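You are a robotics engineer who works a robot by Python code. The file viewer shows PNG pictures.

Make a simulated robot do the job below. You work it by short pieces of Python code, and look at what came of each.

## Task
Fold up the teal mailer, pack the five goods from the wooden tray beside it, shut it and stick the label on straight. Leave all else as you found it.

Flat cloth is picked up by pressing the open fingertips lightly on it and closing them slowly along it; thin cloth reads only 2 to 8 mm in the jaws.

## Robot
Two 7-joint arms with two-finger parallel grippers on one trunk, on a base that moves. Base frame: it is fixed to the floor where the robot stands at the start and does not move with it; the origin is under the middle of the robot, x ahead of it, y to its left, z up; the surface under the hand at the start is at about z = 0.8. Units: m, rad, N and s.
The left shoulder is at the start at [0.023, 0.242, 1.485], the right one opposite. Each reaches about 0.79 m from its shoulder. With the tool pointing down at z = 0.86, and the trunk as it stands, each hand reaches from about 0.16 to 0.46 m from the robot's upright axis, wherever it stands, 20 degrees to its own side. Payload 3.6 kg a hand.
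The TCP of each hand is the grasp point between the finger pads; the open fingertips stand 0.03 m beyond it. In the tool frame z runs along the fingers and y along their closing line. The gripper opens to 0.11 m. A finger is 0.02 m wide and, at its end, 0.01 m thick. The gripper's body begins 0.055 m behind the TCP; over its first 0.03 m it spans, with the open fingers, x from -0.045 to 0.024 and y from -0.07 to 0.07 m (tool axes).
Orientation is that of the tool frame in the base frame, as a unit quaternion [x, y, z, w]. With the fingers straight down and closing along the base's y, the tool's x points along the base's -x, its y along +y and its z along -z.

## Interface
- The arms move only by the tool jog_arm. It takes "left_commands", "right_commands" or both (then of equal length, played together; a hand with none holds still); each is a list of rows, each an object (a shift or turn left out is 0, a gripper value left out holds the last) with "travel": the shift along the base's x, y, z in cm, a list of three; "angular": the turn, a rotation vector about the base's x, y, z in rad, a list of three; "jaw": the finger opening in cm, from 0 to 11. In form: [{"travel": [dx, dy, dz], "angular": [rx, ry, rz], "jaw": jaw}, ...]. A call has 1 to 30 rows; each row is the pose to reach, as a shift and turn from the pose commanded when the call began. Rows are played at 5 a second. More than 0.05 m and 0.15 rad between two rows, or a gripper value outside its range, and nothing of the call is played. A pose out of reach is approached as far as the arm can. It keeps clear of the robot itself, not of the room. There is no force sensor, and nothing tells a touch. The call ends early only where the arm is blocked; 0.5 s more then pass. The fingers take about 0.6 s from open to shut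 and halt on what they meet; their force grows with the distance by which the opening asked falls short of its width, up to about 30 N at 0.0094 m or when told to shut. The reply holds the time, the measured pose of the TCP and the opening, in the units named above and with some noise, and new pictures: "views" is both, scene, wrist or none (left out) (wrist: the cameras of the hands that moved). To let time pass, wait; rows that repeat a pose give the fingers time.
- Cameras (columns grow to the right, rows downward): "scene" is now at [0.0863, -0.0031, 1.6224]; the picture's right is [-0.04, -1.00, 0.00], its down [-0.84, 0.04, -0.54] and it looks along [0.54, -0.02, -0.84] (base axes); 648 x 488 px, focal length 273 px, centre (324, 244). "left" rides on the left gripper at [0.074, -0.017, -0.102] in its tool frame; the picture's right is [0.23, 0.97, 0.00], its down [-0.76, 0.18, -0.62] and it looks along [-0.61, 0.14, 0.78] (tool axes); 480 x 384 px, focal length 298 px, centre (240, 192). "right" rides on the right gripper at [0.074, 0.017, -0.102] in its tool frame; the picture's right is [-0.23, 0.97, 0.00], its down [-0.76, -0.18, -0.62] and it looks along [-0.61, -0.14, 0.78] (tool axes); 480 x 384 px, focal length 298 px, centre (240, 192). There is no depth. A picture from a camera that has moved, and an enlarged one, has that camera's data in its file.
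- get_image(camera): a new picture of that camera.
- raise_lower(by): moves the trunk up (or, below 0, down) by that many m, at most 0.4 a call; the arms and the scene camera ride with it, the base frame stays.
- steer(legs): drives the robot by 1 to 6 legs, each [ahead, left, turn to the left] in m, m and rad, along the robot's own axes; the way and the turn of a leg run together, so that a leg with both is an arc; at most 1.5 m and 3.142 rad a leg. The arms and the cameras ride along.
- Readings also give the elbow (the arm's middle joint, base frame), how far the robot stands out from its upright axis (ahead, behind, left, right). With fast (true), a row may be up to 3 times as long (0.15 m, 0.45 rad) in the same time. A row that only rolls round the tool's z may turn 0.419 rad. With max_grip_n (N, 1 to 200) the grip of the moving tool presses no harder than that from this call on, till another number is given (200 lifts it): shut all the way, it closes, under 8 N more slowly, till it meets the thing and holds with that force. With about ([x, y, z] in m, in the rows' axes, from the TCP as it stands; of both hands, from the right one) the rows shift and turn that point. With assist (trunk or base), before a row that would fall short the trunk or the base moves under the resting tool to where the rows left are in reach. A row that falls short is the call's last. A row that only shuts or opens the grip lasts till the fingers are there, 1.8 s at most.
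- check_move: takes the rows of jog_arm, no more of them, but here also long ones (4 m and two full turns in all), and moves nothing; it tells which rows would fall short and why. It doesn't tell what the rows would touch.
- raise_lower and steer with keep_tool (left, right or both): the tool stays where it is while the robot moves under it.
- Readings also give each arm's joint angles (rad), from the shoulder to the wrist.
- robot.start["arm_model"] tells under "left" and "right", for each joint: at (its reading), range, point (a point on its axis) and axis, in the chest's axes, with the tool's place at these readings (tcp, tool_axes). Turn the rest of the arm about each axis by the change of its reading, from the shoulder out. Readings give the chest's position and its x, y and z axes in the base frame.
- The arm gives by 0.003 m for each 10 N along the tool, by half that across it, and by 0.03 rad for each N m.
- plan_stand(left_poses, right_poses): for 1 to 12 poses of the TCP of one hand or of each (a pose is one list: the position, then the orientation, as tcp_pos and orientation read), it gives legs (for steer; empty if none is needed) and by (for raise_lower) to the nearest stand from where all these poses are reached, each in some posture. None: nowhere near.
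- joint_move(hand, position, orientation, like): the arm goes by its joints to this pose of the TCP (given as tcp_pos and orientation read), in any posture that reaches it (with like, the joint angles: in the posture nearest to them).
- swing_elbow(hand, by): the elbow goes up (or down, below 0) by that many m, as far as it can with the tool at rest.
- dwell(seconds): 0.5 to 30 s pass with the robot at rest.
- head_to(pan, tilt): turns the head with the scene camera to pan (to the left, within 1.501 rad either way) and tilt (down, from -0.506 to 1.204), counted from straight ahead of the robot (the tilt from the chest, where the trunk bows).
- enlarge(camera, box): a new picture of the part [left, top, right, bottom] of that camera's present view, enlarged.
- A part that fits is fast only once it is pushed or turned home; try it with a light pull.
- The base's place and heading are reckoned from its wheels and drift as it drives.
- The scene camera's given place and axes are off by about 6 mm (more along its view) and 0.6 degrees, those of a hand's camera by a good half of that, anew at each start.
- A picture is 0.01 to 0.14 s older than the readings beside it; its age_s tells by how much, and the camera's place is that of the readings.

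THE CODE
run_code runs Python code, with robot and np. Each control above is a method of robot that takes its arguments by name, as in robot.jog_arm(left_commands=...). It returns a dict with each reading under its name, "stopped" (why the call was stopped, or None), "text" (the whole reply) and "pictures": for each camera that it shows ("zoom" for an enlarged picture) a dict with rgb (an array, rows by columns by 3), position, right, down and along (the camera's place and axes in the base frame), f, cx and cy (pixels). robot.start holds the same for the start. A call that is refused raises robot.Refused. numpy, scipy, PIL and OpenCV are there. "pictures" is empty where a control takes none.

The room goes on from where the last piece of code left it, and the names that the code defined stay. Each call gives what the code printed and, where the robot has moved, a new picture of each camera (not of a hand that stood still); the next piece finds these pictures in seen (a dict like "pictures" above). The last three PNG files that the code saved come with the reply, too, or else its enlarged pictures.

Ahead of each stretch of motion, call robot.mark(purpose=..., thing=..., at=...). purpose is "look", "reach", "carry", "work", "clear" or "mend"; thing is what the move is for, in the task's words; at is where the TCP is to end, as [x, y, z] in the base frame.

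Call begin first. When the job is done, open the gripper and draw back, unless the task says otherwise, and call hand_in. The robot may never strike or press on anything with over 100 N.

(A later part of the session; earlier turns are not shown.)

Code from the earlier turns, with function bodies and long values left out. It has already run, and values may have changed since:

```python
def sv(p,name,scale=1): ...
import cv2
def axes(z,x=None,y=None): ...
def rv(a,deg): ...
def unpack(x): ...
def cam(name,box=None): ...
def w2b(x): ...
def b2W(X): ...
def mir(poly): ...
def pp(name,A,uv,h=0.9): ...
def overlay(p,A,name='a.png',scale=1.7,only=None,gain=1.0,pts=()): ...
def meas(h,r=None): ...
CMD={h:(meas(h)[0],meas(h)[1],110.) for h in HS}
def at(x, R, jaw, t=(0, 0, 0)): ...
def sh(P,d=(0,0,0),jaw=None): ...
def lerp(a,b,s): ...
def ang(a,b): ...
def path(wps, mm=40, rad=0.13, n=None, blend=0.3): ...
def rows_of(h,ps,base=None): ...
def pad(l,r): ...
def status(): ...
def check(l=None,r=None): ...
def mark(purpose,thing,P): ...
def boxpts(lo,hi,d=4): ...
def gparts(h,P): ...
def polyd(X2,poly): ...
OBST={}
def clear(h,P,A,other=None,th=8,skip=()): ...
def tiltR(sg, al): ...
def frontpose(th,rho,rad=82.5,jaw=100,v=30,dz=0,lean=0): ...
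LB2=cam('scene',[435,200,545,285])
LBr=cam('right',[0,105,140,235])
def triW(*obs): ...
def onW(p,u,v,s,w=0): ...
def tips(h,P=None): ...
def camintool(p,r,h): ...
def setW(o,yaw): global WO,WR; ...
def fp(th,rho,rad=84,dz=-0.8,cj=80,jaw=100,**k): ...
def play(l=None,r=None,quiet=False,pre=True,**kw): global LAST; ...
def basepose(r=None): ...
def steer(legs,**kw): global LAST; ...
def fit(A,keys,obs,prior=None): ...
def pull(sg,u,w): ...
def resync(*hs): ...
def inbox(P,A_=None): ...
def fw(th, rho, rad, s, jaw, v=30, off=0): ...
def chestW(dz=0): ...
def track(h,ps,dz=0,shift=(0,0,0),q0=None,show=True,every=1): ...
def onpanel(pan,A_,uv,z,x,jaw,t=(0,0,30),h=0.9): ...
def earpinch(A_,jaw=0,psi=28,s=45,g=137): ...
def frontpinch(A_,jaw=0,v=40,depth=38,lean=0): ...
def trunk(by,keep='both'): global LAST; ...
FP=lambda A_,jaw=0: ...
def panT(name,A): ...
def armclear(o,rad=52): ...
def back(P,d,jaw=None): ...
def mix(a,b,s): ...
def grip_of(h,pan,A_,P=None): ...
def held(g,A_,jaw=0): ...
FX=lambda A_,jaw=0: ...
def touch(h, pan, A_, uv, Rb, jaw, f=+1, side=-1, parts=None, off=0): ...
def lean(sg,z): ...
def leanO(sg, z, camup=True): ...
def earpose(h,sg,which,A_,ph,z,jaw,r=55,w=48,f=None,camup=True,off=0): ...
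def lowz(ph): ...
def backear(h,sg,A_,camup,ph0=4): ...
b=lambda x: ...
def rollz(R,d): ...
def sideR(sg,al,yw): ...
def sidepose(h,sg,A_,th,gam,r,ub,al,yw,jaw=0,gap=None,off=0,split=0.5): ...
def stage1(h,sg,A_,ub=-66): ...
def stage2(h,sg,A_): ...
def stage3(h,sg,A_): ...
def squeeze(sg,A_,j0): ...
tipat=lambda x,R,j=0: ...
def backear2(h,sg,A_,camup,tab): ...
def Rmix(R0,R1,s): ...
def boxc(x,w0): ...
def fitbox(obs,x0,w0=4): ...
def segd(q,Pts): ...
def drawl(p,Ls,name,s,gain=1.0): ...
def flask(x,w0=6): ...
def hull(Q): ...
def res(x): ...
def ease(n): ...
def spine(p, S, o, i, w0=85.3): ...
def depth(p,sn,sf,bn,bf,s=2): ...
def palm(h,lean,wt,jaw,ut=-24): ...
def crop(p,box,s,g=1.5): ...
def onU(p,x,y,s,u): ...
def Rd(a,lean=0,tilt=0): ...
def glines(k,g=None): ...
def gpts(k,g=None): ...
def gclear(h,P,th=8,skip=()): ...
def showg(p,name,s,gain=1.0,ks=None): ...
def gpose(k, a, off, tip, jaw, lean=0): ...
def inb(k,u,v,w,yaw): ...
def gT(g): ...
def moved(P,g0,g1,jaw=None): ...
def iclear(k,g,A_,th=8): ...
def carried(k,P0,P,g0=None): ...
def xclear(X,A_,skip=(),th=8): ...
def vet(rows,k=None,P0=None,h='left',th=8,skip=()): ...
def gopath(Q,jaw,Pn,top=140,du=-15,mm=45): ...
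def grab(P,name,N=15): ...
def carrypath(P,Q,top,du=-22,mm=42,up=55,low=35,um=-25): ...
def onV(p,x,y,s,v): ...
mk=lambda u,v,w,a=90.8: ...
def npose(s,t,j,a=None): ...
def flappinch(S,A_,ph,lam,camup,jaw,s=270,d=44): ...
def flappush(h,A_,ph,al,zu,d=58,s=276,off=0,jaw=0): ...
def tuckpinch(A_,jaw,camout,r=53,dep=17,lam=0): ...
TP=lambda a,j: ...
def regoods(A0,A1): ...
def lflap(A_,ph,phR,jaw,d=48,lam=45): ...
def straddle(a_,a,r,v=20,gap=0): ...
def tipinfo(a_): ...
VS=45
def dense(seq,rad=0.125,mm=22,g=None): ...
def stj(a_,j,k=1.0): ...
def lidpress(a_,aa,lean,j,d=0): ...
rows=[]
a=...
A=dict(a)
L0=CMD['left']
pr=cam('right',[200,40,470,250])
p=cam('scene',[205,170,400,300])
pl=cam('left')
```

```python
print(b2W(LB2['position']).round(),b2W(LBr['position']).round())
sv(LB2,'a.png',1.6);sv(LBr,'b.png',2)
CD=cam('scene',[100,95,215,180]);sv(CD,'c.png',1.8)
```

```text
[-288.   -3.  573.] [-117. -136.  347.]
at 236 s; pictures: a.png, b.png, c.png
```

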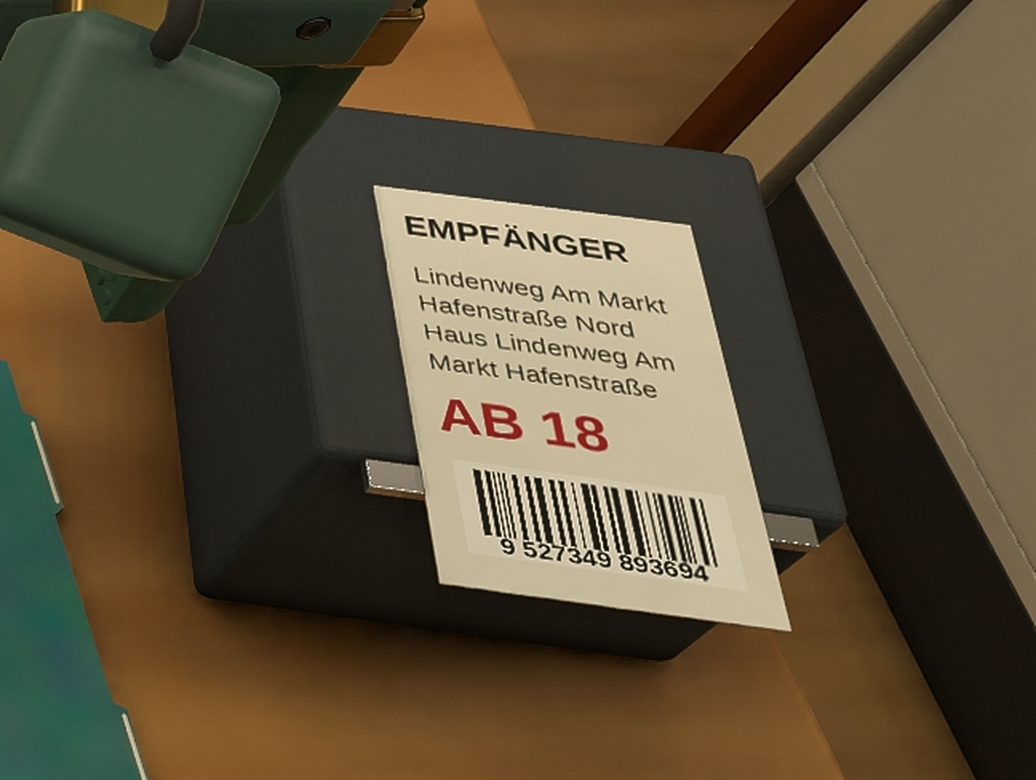

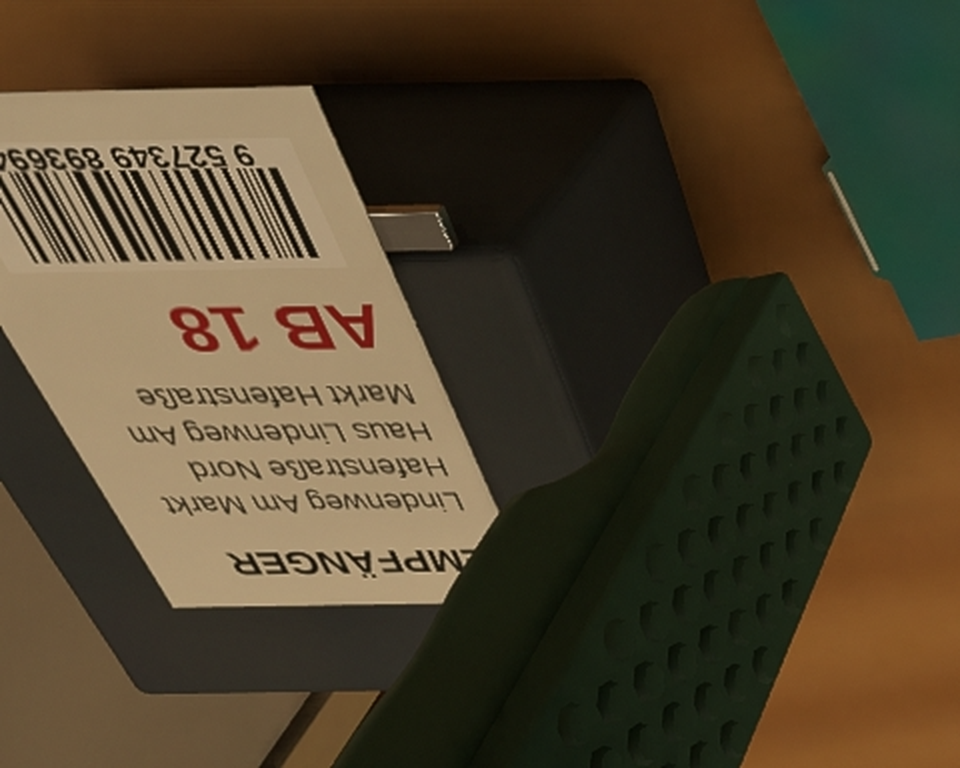

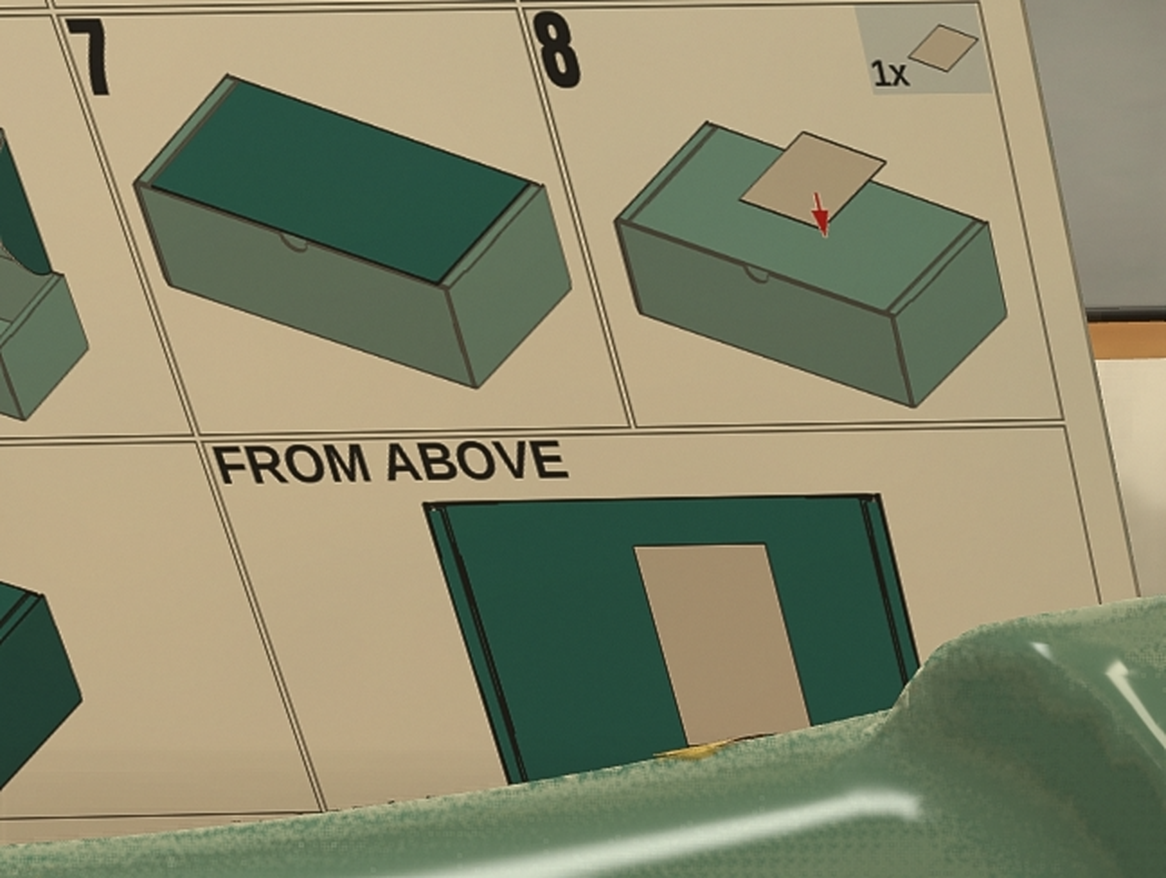

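```python
A=dict(A,u=-14,yaw=3.1,F=85.3,lid=90.2)
print(triW((LB2,440,583,1.6),(LBr,314,87,2)),triW((LB2,691,225,1.6),(LBr,173,607,2)))
print([onW(LB2,x,y,1.6,76.5) for x,y in ((440,583),(790,631),(691,225),(374,186),(369,491),(818,548))])
LBL=dict(c=np.array([14.2,-392.9,76.5]),yaw=-11.6,pitch=0.)
def lblT(l): return rv([0,0,1],l['yaw'])@rv([0,1,0],l['pitch']),np.array(l['c'],float)
def lblC(l,h=0):
    R,c=lblT(l);return np.array([[-57,38,h],[-57,-38,h],[57,-38,h],[57,38,h]])@R.T+c
def lpinch(l,jaw,dep=15,psi=25,tilt=0):
    R,c=lblT(l);t=np.radians(psi);Rt=R@axes([np.cos(t),np.sin(t),0],x=[np.sin(t),-np.cos(t),0])
    Rt=rv(Rt[:,0],-tilt)@Rt
    return at(c+R@[-57+dep,0,0],Rt,jaw,(0,0,30))
PLb=lpinch(LBL,26);pre=back(PLb,45);print(PLb[0].round(),PLb[1].round(2),clear('right',PLb,A,th=12))
R0=CMD['right']
rr=path([R0,(np.array([-120,-215,160.]),Rmix(R0[1],pre[1],0.35),20.),(np.array([-125,-340,115.]),Rmix(R0[1],pre[1],0.8),26.),sh(pre,(0,0,0))],mm=35,rad=0.14,blend=0.45)
for P in rr: print(P[0].round(),clear('right',P,A,th=15))
o=track('right',rr+[PLb],every=3);print(armclear(o))
t=np.radians(28);RL=panT('base',A)[0]@axes([0.12,-np.sin(t),-np.cos(t)],y=[1,0,0]);RL=RL if RL[1,0]>0 else RL@rv([0,0,1],180)
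WL=at(b((25,45,135)),RL,0,(0,0,30));ll=path([CMD['left'],sh(CMD['left'],(10,5,30),70),WL],n=len(rr),blend=0.45)
print([clear('left',P,A,th=10) for P in ll]);check(ll,rr+[PLb])
```

```text
(array([ -33.7, -343.1,   74.2]), array([0.4, 0.4])) (array([  63.2, -441.8,   73.2]), array([0.4, 0.4]))
[array([ -34.7, -342. ,   76.5]), array([ -49.8, -415.8,   76.5]), array([  61.3, -439.2,   76.5]), array([  76.3, -365. ,   76.5]), array([ -10.4, -334.1,   76.5]), array([ -29.3, -431.2,   76.5])]
[ -56. -391.   76.] [[ 0.23  0.    0.97]
 [-0.97  0.    0.23]
 [ 0.   -1.    0.  ]] {'f+|disp': 10.9, 'f+|label': 11.5, 'f-|label': 10.5, 'body|table': 6.5}
[ -86. -172.  165.] {}
[ -98. -188.  163.] {}
[-109. -204.  161.] {}
[-117. -224.  156.] {}
[-121. -247.  148.] {}
[-122. -273.  139.] {}
[-123. -298.  130.] {}
[-124. -324.  120.] {}
[-120. -350.  108.] {}
[-110. -376.   93.] {}
[-100. -402.   76.] {'body|table': 6.5}
0 e0.0 [ 0.2   0.01  0.39  1.93  2.48 -2.12 -2.6 ] elb [-376. -253.   59.] wr [-120. -358.  143.] d 390
3 e0.0 [-0.01 -0.11  0.61  2.11  2.38 -1.93 -2.59] elb [-444. -222.   58.] wr [-214. -385.  126.] d 348
6 e0.0 [-0.07 -0.18  0.81  2.11  2.27 -1.75 -2.58] elb [-466. -205.   63.] wr [-271. -415.  105.] d 348
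9 e0.0 [-0.05 -0.18  0.93  2.02  2.05 -1.5  -2.57] elb [-461. -206.   62.] wr [-290. -438.   85.] d 369
11 e0.0 [ 0.02 -0.12  0.81  1.92  1.84 -1.24 -2.61] elb [-438. -225.   58.] wr [-241. -435.   77.] d 393
['label 38', 'label 61', 'table 64', 'table 59', 'table 53', 'table 47', 'label 158', 'label 171', 'label 177', 'label 175', 'label 171', 'table 12']
[{}, {}, {}, {}, {}, {}, {}, {}, {}, {}, {}]
check 12 rows: every row is in reach
at 236 s; pictures: scene
```

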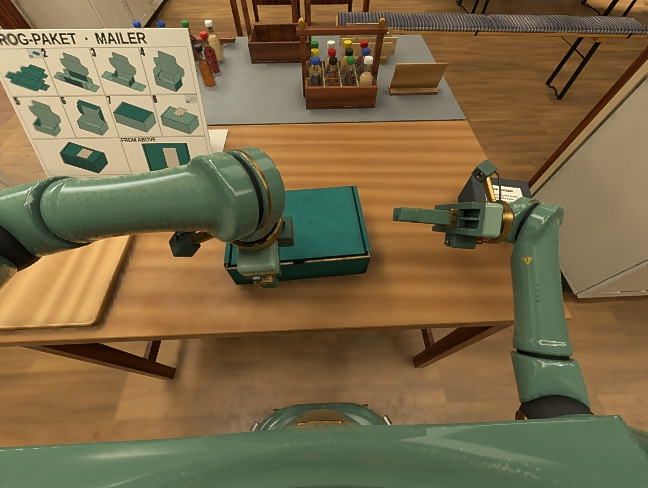

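```python
status()
print(A)
print(LBL)
print(len(ll),len(rr))
p=cam('scene'); sv(p,'s.png',2)
print(PLb, WL)
```

```text
left tcp [-101.1   73.   127.5] err [-0.09 -0.36  0.24] rot [ 0.08 -0.09 -0.04] jaw 91.6/92.0 q [ 1.31  0.45 -1.37  2.22  1.85 -2.33  0.96] elb [-144.  354.  258.]
right tcp [ -72.6 -156.6  167. ] err [ 0.61 -0.05  0.08] rot [ 0.23  0.6  -0.06] jaw 15.8/16.0 q [ 0.24  0.22  0.16  1.85  2.5  -1.9  -2.81] elb [-360. -315.   69.]
{'u': -14, 'w': 0.0, 'oR': 90.0, 'dL': 90.0, 'eBR': 90.0, 'yaw': 3.1, 'T': 89, 'sL': 80.0, 'eFL': 90.0, 'v': 32.8, 'dR': 87.4, 'iR': 100.0, 'lid': 90.2, 'sR': 80.0, 'oL': 90.0, 'eFR': 90.0, 'F': 85.3, 'iL': 100.0, 'B': 91, 'eBL': 90.0}
{'c': array([  14.2, -392.9,   76.5]), 'yaw': -11.6, 'pitch': 0.0}
11 11
(array([ -56.1254, -391.4072,   76.5   ]), array([[ 0.2317,  0.    ,  0.9728],
       [-0.9728,  0.    ,  0.2317],
       [ 0.    , -1.    ,  0.    ]]), 26.0) (array([  4.2045,  92.8562, 161.2997]), array([[-0.0477,  0.9884,  0.1442],
       [ 0.8817,  0.1095, -0.459 ],
       [-0.4695,  0.1052, -0.8767]]), 0.0)
at 236 s; pictures: s.png
```

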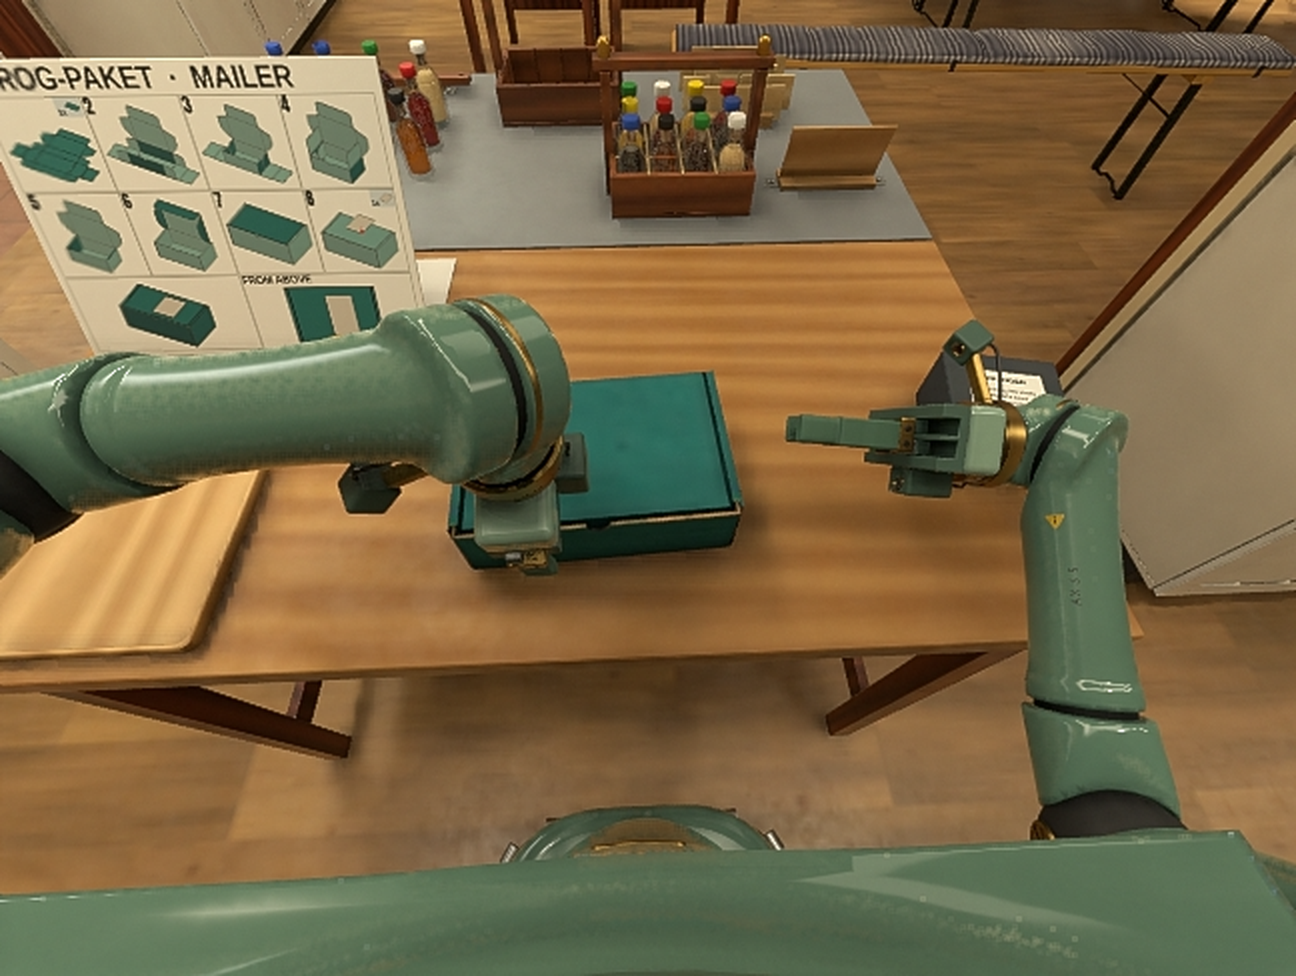

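```python
sv(CD,'cd.png',1.8)
for a,b_ in zip(ll,rr): print(a[0].round(0),a[2],'|',b_[0].round(0),b_[1][:,2].round(2),b_[1][:,0].round(2),round(b_[2]))
check(ll,rr)
print(OBST)
p=cam('right'); sv(p,'r.png',2)
```

```text
[-96.  76. 143.] 80.22817315480319 | [ -86. -172.  165.] [0.18 0.98 0.12] [ 0.79 -0.21  0.57] 17
[-89.  78. 155.] 69.60975262178097 | [ -98. -188.  163.] [0.29 0.95 0.14] [ 0.8  -0.32  0.51] 18
[-79.  80. 158.] 61.32865558529359 | [-109. -204.  161.] [0.4  0.9  0.15] [ 0.78 -0.43  0.46] 19
[-69.  82. 158.] 53.662573637131885 | [-117. -224.  156.] [0.51 0.85 0.16] [ 0.75 -0.53  0.4 ] 20
[-58.  83. 159.] 45.99649168897018 | [-121. -247.  148.] [0.61 0.78 0.16] [ 0.71 -0.62  0.33] 22
[-48.  85. 159.] 38.33040974080849 | [-122. -273.  139.] [0.7  0.7  0.15] [ 0.65 -0.71  0.27] 23
[-38.  87. 160.] 30.664327792646795 | [-123. -298.  130.] [0.78 0.61 0.13] [ 0.58 -0.78  0.21] 24
[-27.  88. 160.] 22.998245844485083 | [-124. -324.  120.] [0.85 0.52 0.1 ] [ 0.5  -0.85  0.15] 25
[-17.  90. 160.] 15.33216389632338 | [-120. -350.  108.] [0.9  0.42 0.07] [ 0.42 -0.9   0.1 ] 26
[ -6.  91. 161.] 7.66608194816169 | [-110. -376.   93.] [0.94 0.33 0.04] [ 0.33 -0.94  0.05] 26
[  4.  93. 161.] 0.0 | [-100. -402.   76.] [0.97 0.23 0.  ] [ 0.23 -0.97  0.  ] 26
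check 11 rows: every row is in reach
{'disp': (array([  41., -397.,   38.]), array([[ 0.9796,  0.2011,  0.    ],
       [-0.2011,  0.9796,  0.    ],
       [ 0.    ,  0.    ,  1.    ]]), array([54., 60., 38.])), 'label': (array([  14., -393.,   77.]), array([[ 0.9796,  0.2011,  0.    ],
       [-0.2011,  0.9796,  0.    ],
       [ 0.    ,  0.    ,  1.    ]]), array([58., 39.,  2.])), 'card': (array([300., 440., 150.]), array([[1., 0., 0.],
       [0., 1., 0.],
       [0., 0., 1.]]), array([ 95., 200., 150.])), 'rimN': (array([-174. ,  529. ,    8.7]), array([[1., 0., 0.],
       [0., 1., 0.],
       [0., 0., 1.]]), array([  2.5, 136. ,   8.7])), 'rimF': (array([157., 529.,   9.]), array([[1., 0., 0.],
       [0., 1., 0.],
       [0., 0., 1.]]), array([  3., 136.,   9.])), 'rimR': (array([ -8., 396.,   9.]), array([[1., 0., 0.],
       [0., 1., 0.],
       [0., 0., 1.]]), array([168.,   3.,   9.])), 'rimL': (array([ -8., 662.,   9.]), array([[1., 0., 0.],
       [0., 1., 0.],
       [0., 0., 1.]]), array([168.,   3.,   9.])), 'trayfloor': (array([ -8. , 529. ,   2.6]), array([[1., 0., 0.],
       [0., 1., 0.],
       [0., 0., 1.]]), array([168. , 136. ,   2.6]))}
at 236 s; pictures: scene, cd.png, r.png
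```

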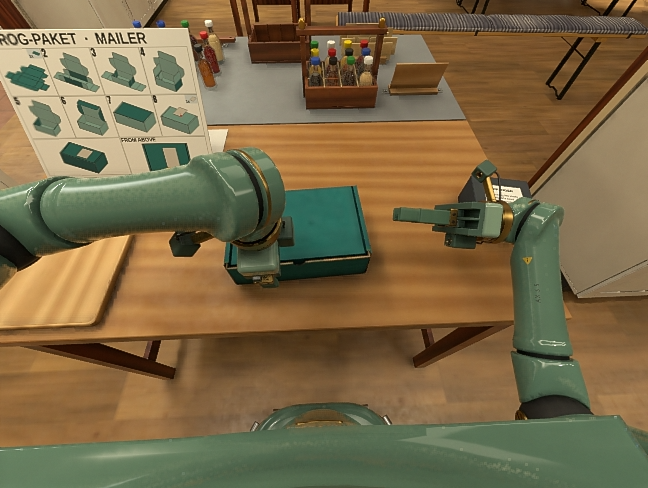

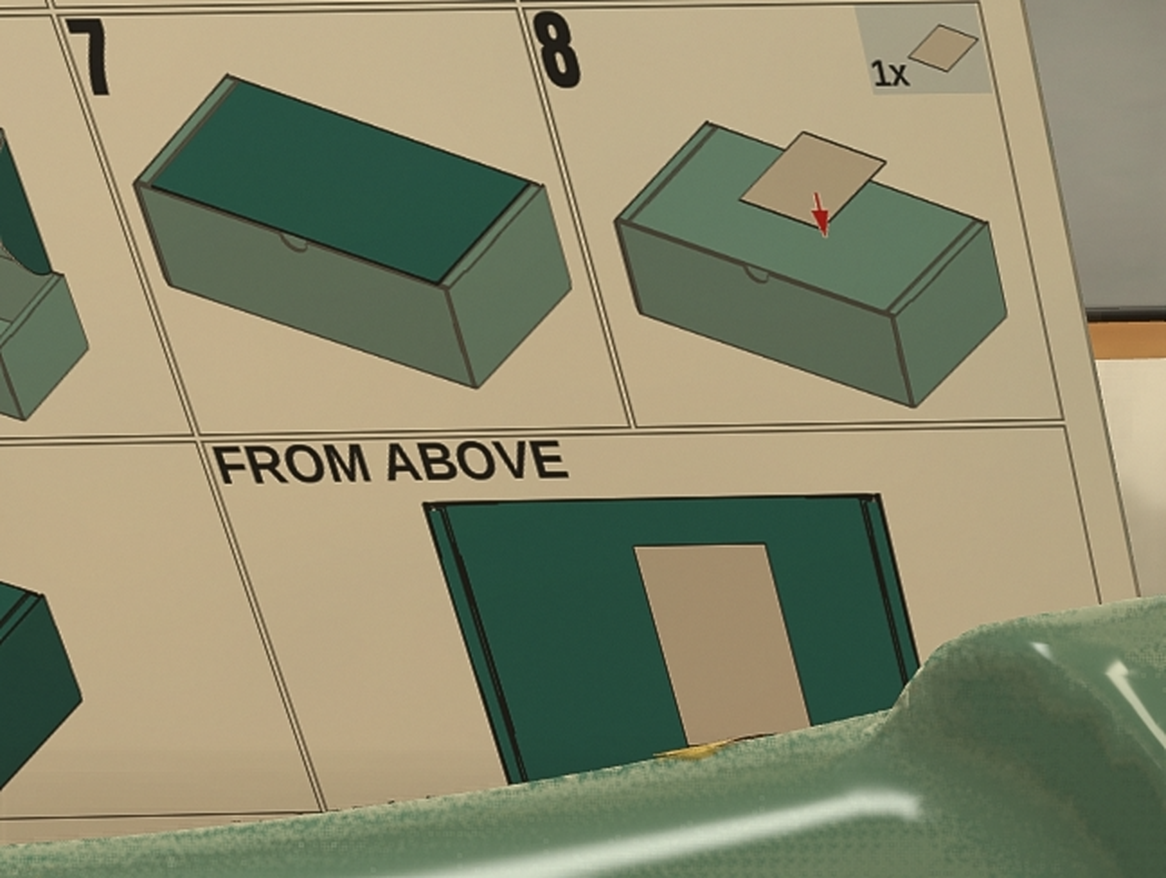

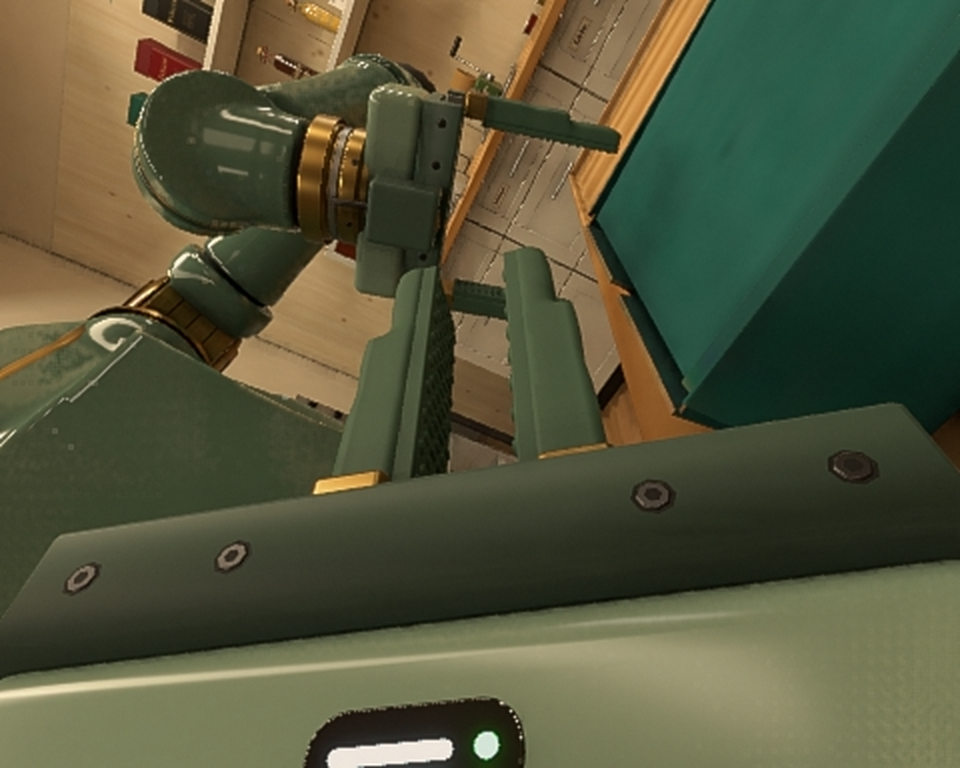

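```python
o=track('right',rr+[PLb],every=2); print(armclear(o))
for P,Q in zip(rr+[PLb],ll+[WL]):
    d=clear('right',P,A,Q,th=12); d2=clear('left',Q,A,None,th=12)
    if d or d2: print(P[0].round(),d,d2)
```

```text
0 e0.0 [ 0.2   0.01  0.39  1.93  2.48 -2.12 -2.6 ] elb [-376. -253.   59.] wr [-120. -358.  143.] d 390
2 e0.0 [ 0.04 -0.07  0.54  2.07  2.41 -2.   -2.59] elb [-425. -231.   57.] wr [-186. -376.  132.] d 357
4 e0.0 [-0.05 -0.14  0.68  2.12  2.35 -1.87 -2.59] elb [-456. -215.   60.] wr [-237. -395.  119.] d 345
6 e0.0 [-0.07 -0.18  0.81  2.11  2.27 -1.75 -2.58] elb [-466. -205.   63.] wr [-271. -415.  105.] d 348
8 e0.0 [-0.07 -0.19  0.9   2.07  2.14 -1.59 -2.57] elb [-468. -203.   63.] wr [-291. -430.   94.] d 357
10 e0.0 [-0.03 -0.16  0.93  1.97  1.95 -1.39 -2.58] elb [-455. -212.   60.] wr [-285. -446.   77.] d 381
11 e0.0 [ 0.02 -0.12  0.81  1.92  1.84 -1.24 -2.61] elb [-438. -225.   58.] wr [-241. -435.   77.] d 393
['label 38', 'label 61', 'table 64', 'table 59', 'table 53', 'table 47', 'label 158', 'label 171', 'label 177', 'label 175', 'label 171', 'table 12']
[-100. -402.   76.] {'body|table': 6.5} {}
[ -56. -391.   76.] {'f+|disp': 10.9, 'f+|label': 11.5, 'f-|label': 10.5, 'body|table': 6.5} {}
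at 236 s; pictures: none, as the robot has not moved
```

```python
mark('reach','label',PLb); play(ll,rr)
pr=cam('right'); sv(pr,'r.png',2)
pz=cam('scene',[440,160,560,250]); sv(pz,'z.png',1.8)
ps=cam('scene'); sv(ps,'s.png',2)
```

```text
left tcp [  4.2  93.1 160.9] err [-0.04  0.26 -0.4 ] rot [0.24 0.03 0.27] jaw 0.1/0.0 q [ 1.02  0.53 -0.78  1.9   1.81 -1.93  0.17] elb [-189.  382.  202.]
right tcp [ -97.3 -402.4   76.2] err [ 2.57 -0.61 -0.3 ] rot [ 0.43 -0.08  0.14] jaw 25.5/26.0 q [-0.11 -0.09  0.84  1.96  1.98 -1.24 -2.63] elb [-481. -235.   61.]
at 240 s; pictures: scene, right, left, r.png, z.png, s.png
```

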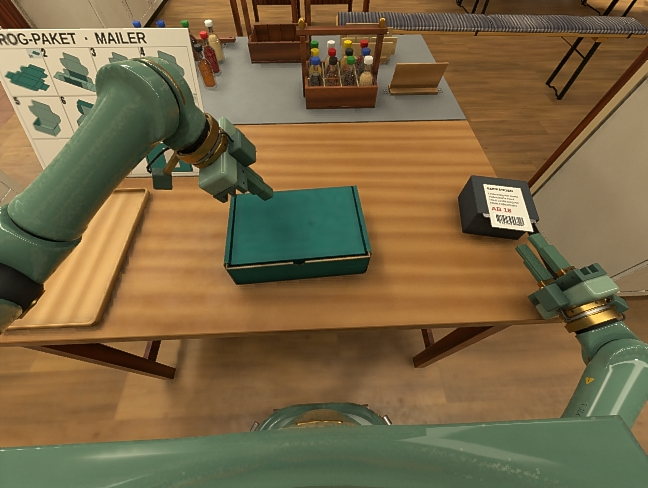

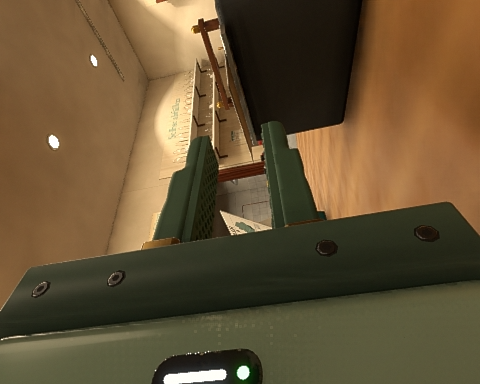

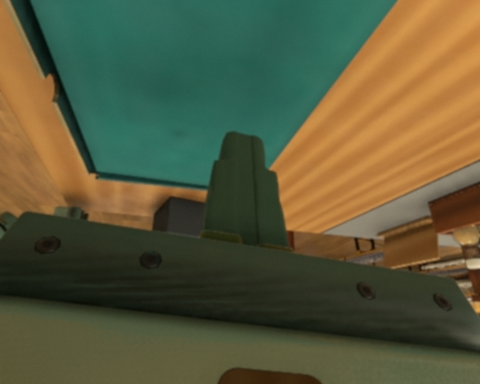

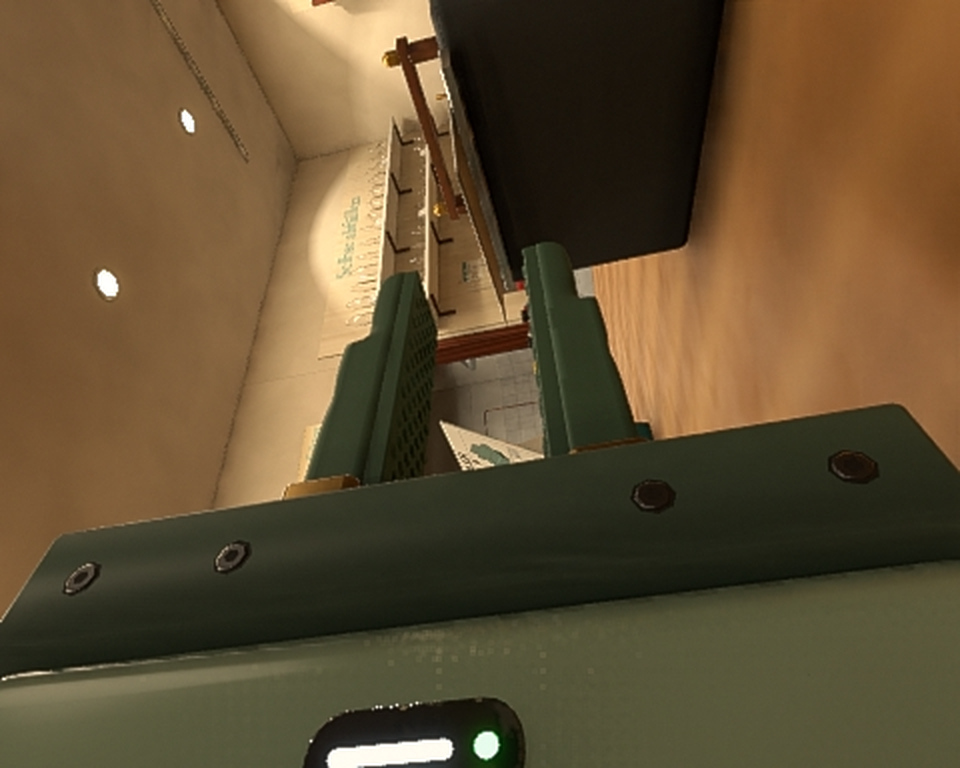

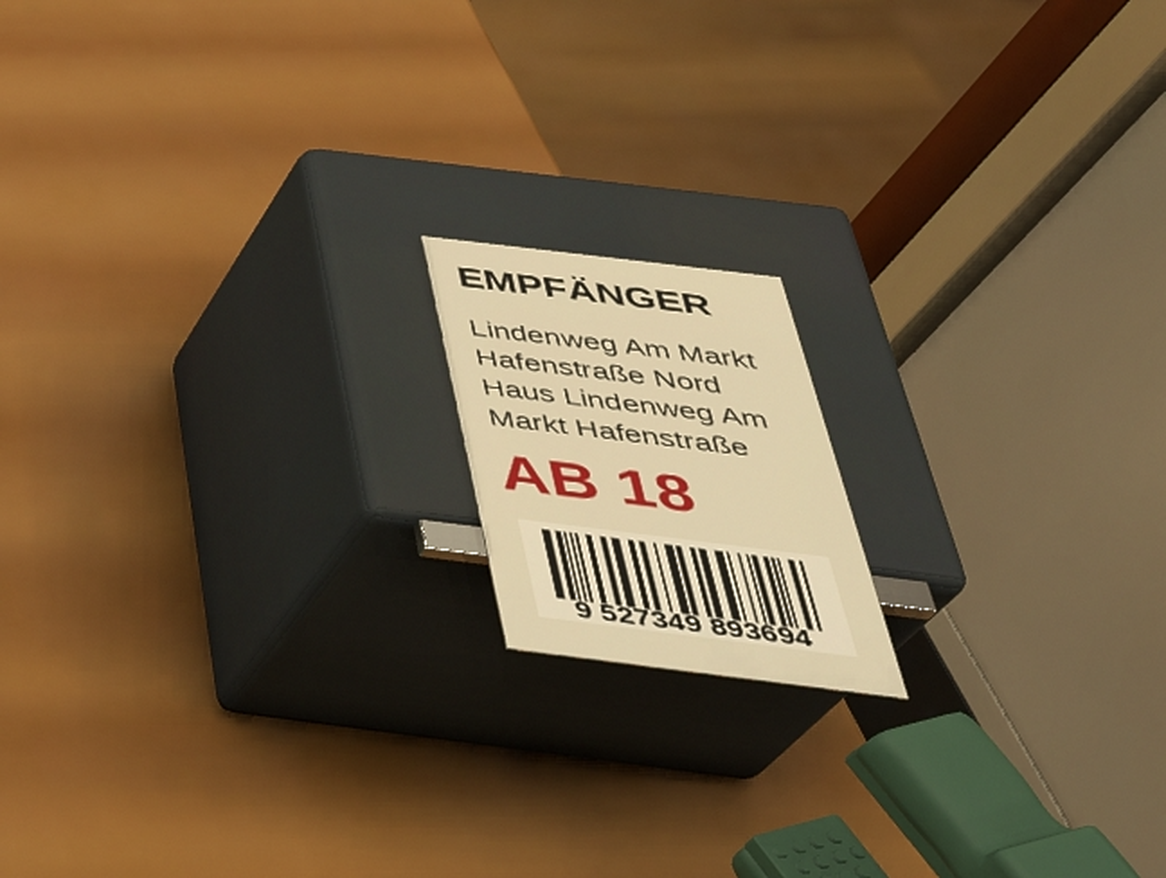

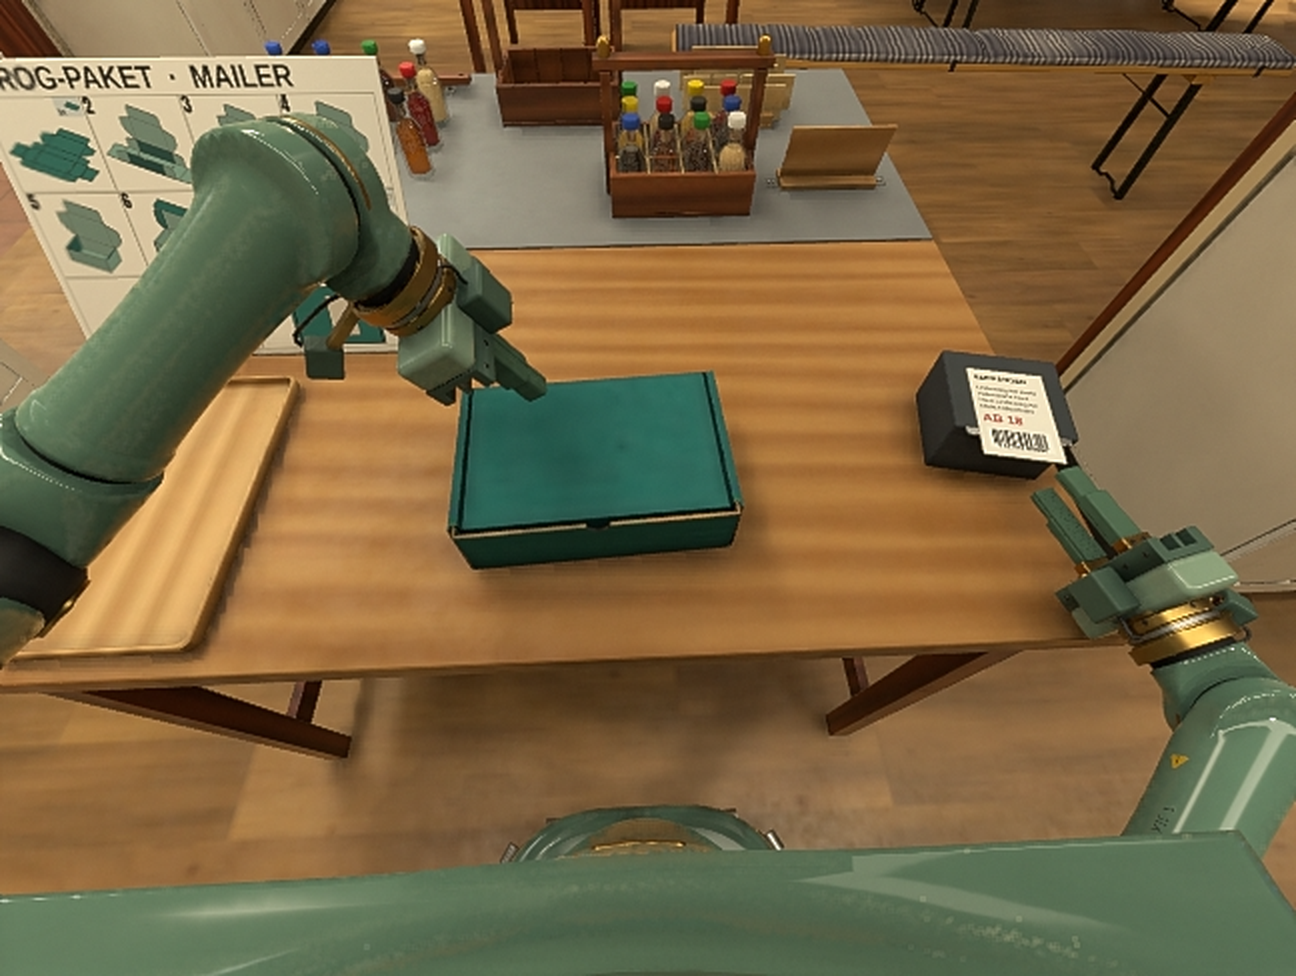

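```python
status()
pe=cam('right',[170,20,330,180]); print(pe['rgb'].shape)
drawl(pe,[lblC(LBL)],'e.png',2.2,gain=1.6)
sv(np.clip(cv2.resize(pe['rgb'],None,fx=2.2,fy=2.2,interpolation=cv2.INTER_CUBIC)*1.8,0,255).astype(np.uint8),'e0.png')
drawl(pz,[lblC(LBL)],'z.png',1.8)
```

```text
left tcp [  4.2  93.1 160.9] err [-0.04  0.26 -0.4 ] rot [0.24 0.03 0.27] jaw 0.1/0.0 q [ 1.02  0.53 -0.78  1.9   1.81 -1.93  0.17] elb [-189.  382.  202.]
right tcp [ -97.3 -402.4   76.2] err [ 2.57 -0.61 -0.3 ] rot [ 0.43 -0.08  0.14] jaw 25.5/26.0 q [-0.11 -0.09  0.84  1.96  1.98 -1.24 -2.63] elb [-481. -235.   61.]
(384, 480, 3)
at 240 s; pictures: e.png, e0.png, z.png
```

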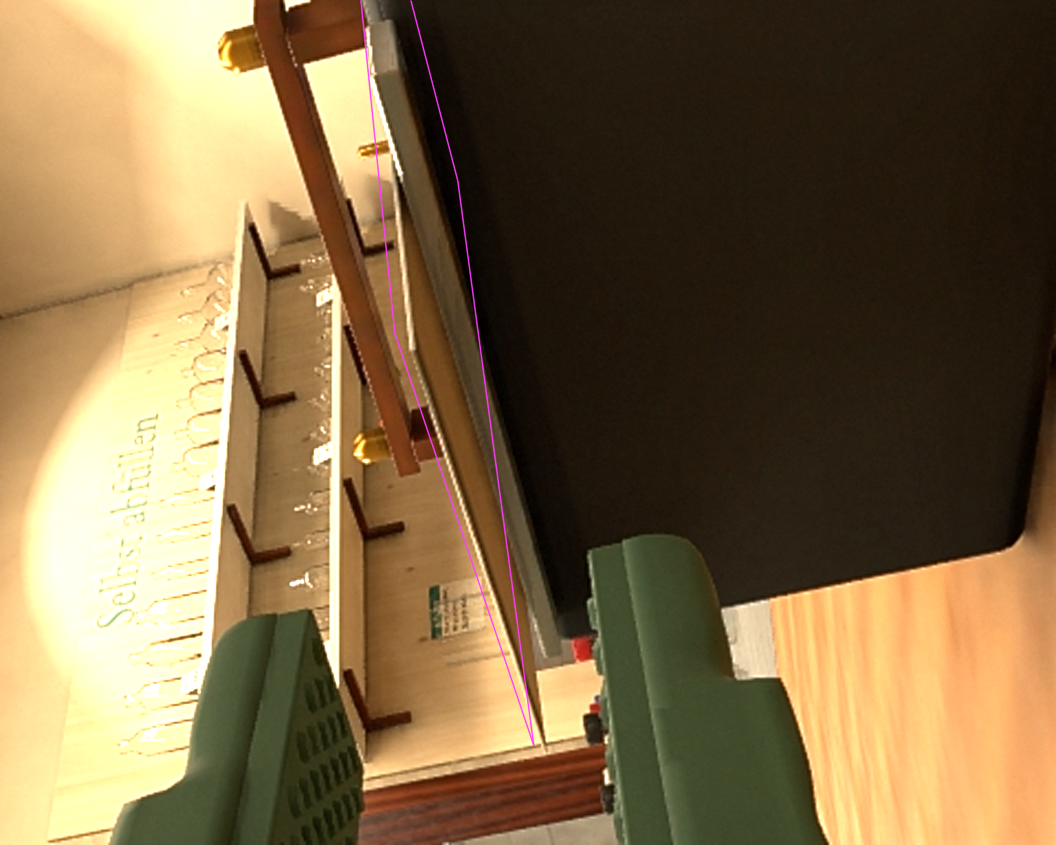

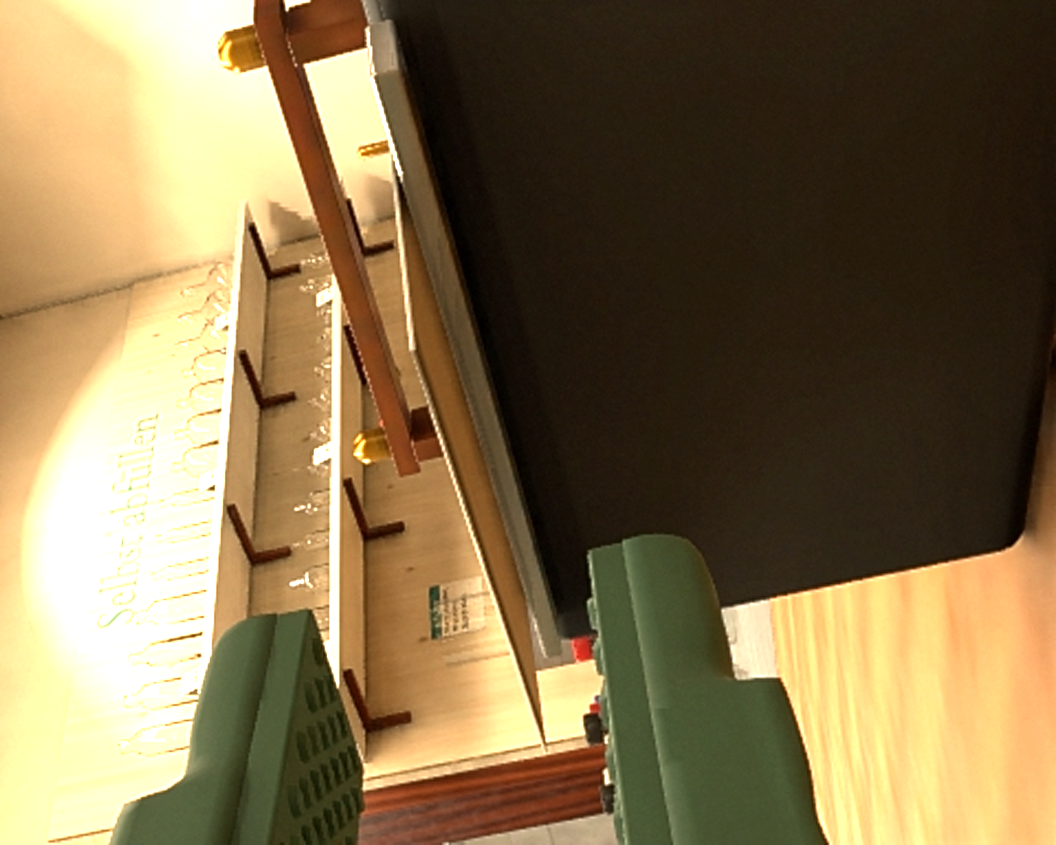

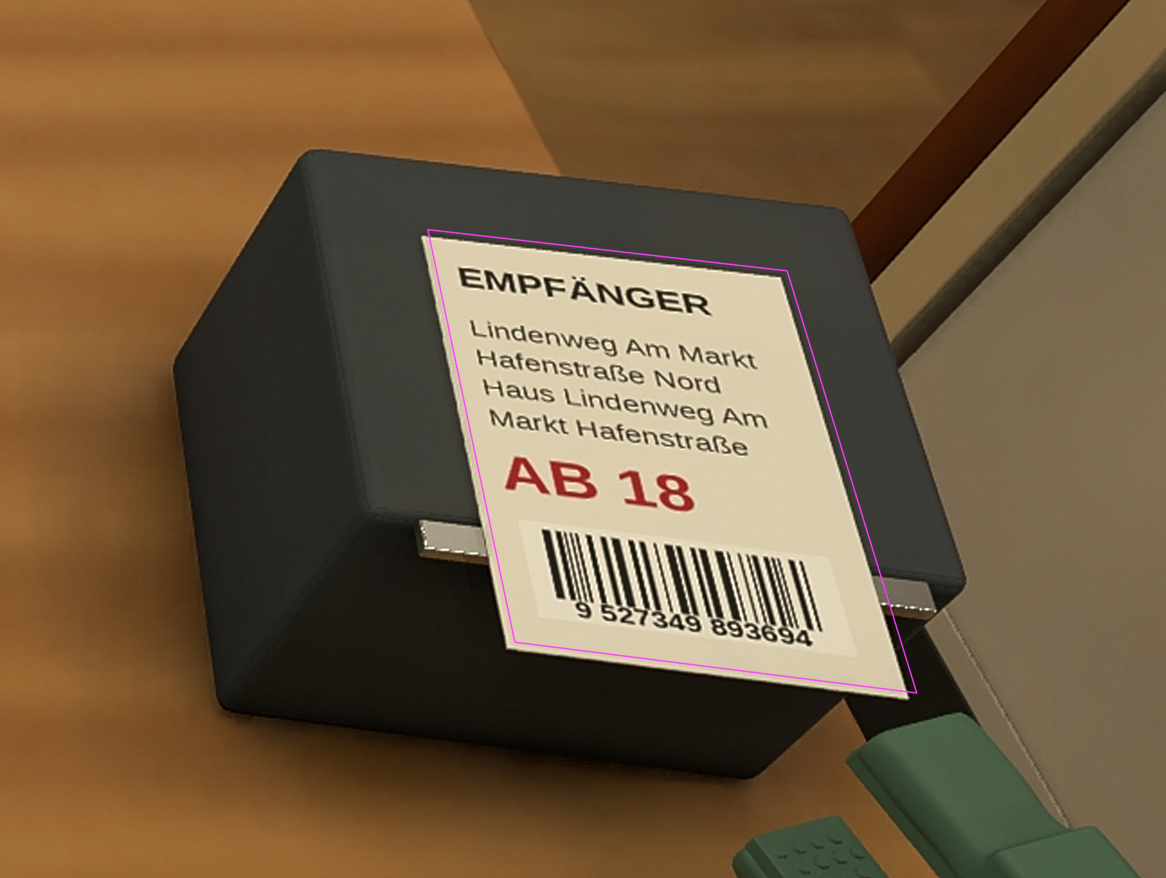

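```python
nl=triW((pe,545,748,2.2),(pz,507,649,1.8)); nr=triW((pe,412,351,2.2),(pz,908,698,1.8)); print(nl,nr)
hh=(nl[0][2]+nr[0][2])/2
cs=np.array([onW(pz,x,y,1.8,hh) for x,y in ((507,649),(908,698),(781,277),(421,236))]); print(cs)
print([np.linalg.norm(cs[i]-cs[(i+1)%4]).round(1) for i in range(4)])
d=(cs[2]+cs[3]-cs[0]-cs[1]); print('yaw',np.degrees(np.arctan2(d[1],d[0])), cs.mean(0))
d=(cs[0]+cs[3]-cs[2]-cs[1]); print('yaw',np.degrees(np.arctan2(d[1],d[0]))-90)
print('lip',onW(pz,423,548,1.8,hh-0.5),onW(pz,937,612,1.8,hh-0.5))
print(tips('right'))
print(b2W(pe['position']))
# finger corners in the hand camera
P=meas('right')
def tp(P,t): return P[0]+P[1]@np.array(t,float)
j=P[2]/2
L=[[tp(P,(x,s*j,z)) for x,z in ((10,30),(-10,30),(-10,-10),(10,-10))] for s in (1,-1)]
drawl(pe,L,'e.png',2.2,gain=1.6)
drawl(pz,L,'z.png',1.8)
```

```text
(array([ -34.3, -343.4,   75. ]), array([0.2, 0.2])) (array([ -49.9, -417. ,   75.5]), array([0.3, 0.3]))
[[ -34.7 -343.    75.3]
 [ -49.6 -417.6   75.3]
 [  61.8 -440.7   75.3]
 [  77.  -366.    75.3]]
[np.float64(76.1), np.float64(113.8), np.float64(76.2), np.float64(114.0)]
yaw -11.674931641442207 [  13.625 -391.825   75.3  ]
yaw -11.398465670897934
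lip [  -8.7 -335.7   74.7] [ -28.8 -433.5   74.8]
[array([ -65.8092, -405.0493,   63.4722]), array([ -70.4916, -385.6057,   63.6118]), array([ -65.8433, -405.2406,   88.9714]), array([ -70.5257, -385.797 ,   89.111 ])]
[-184.5507 -500.1912   57.5073]
at 240 s; pictures: e.png, z.png
```

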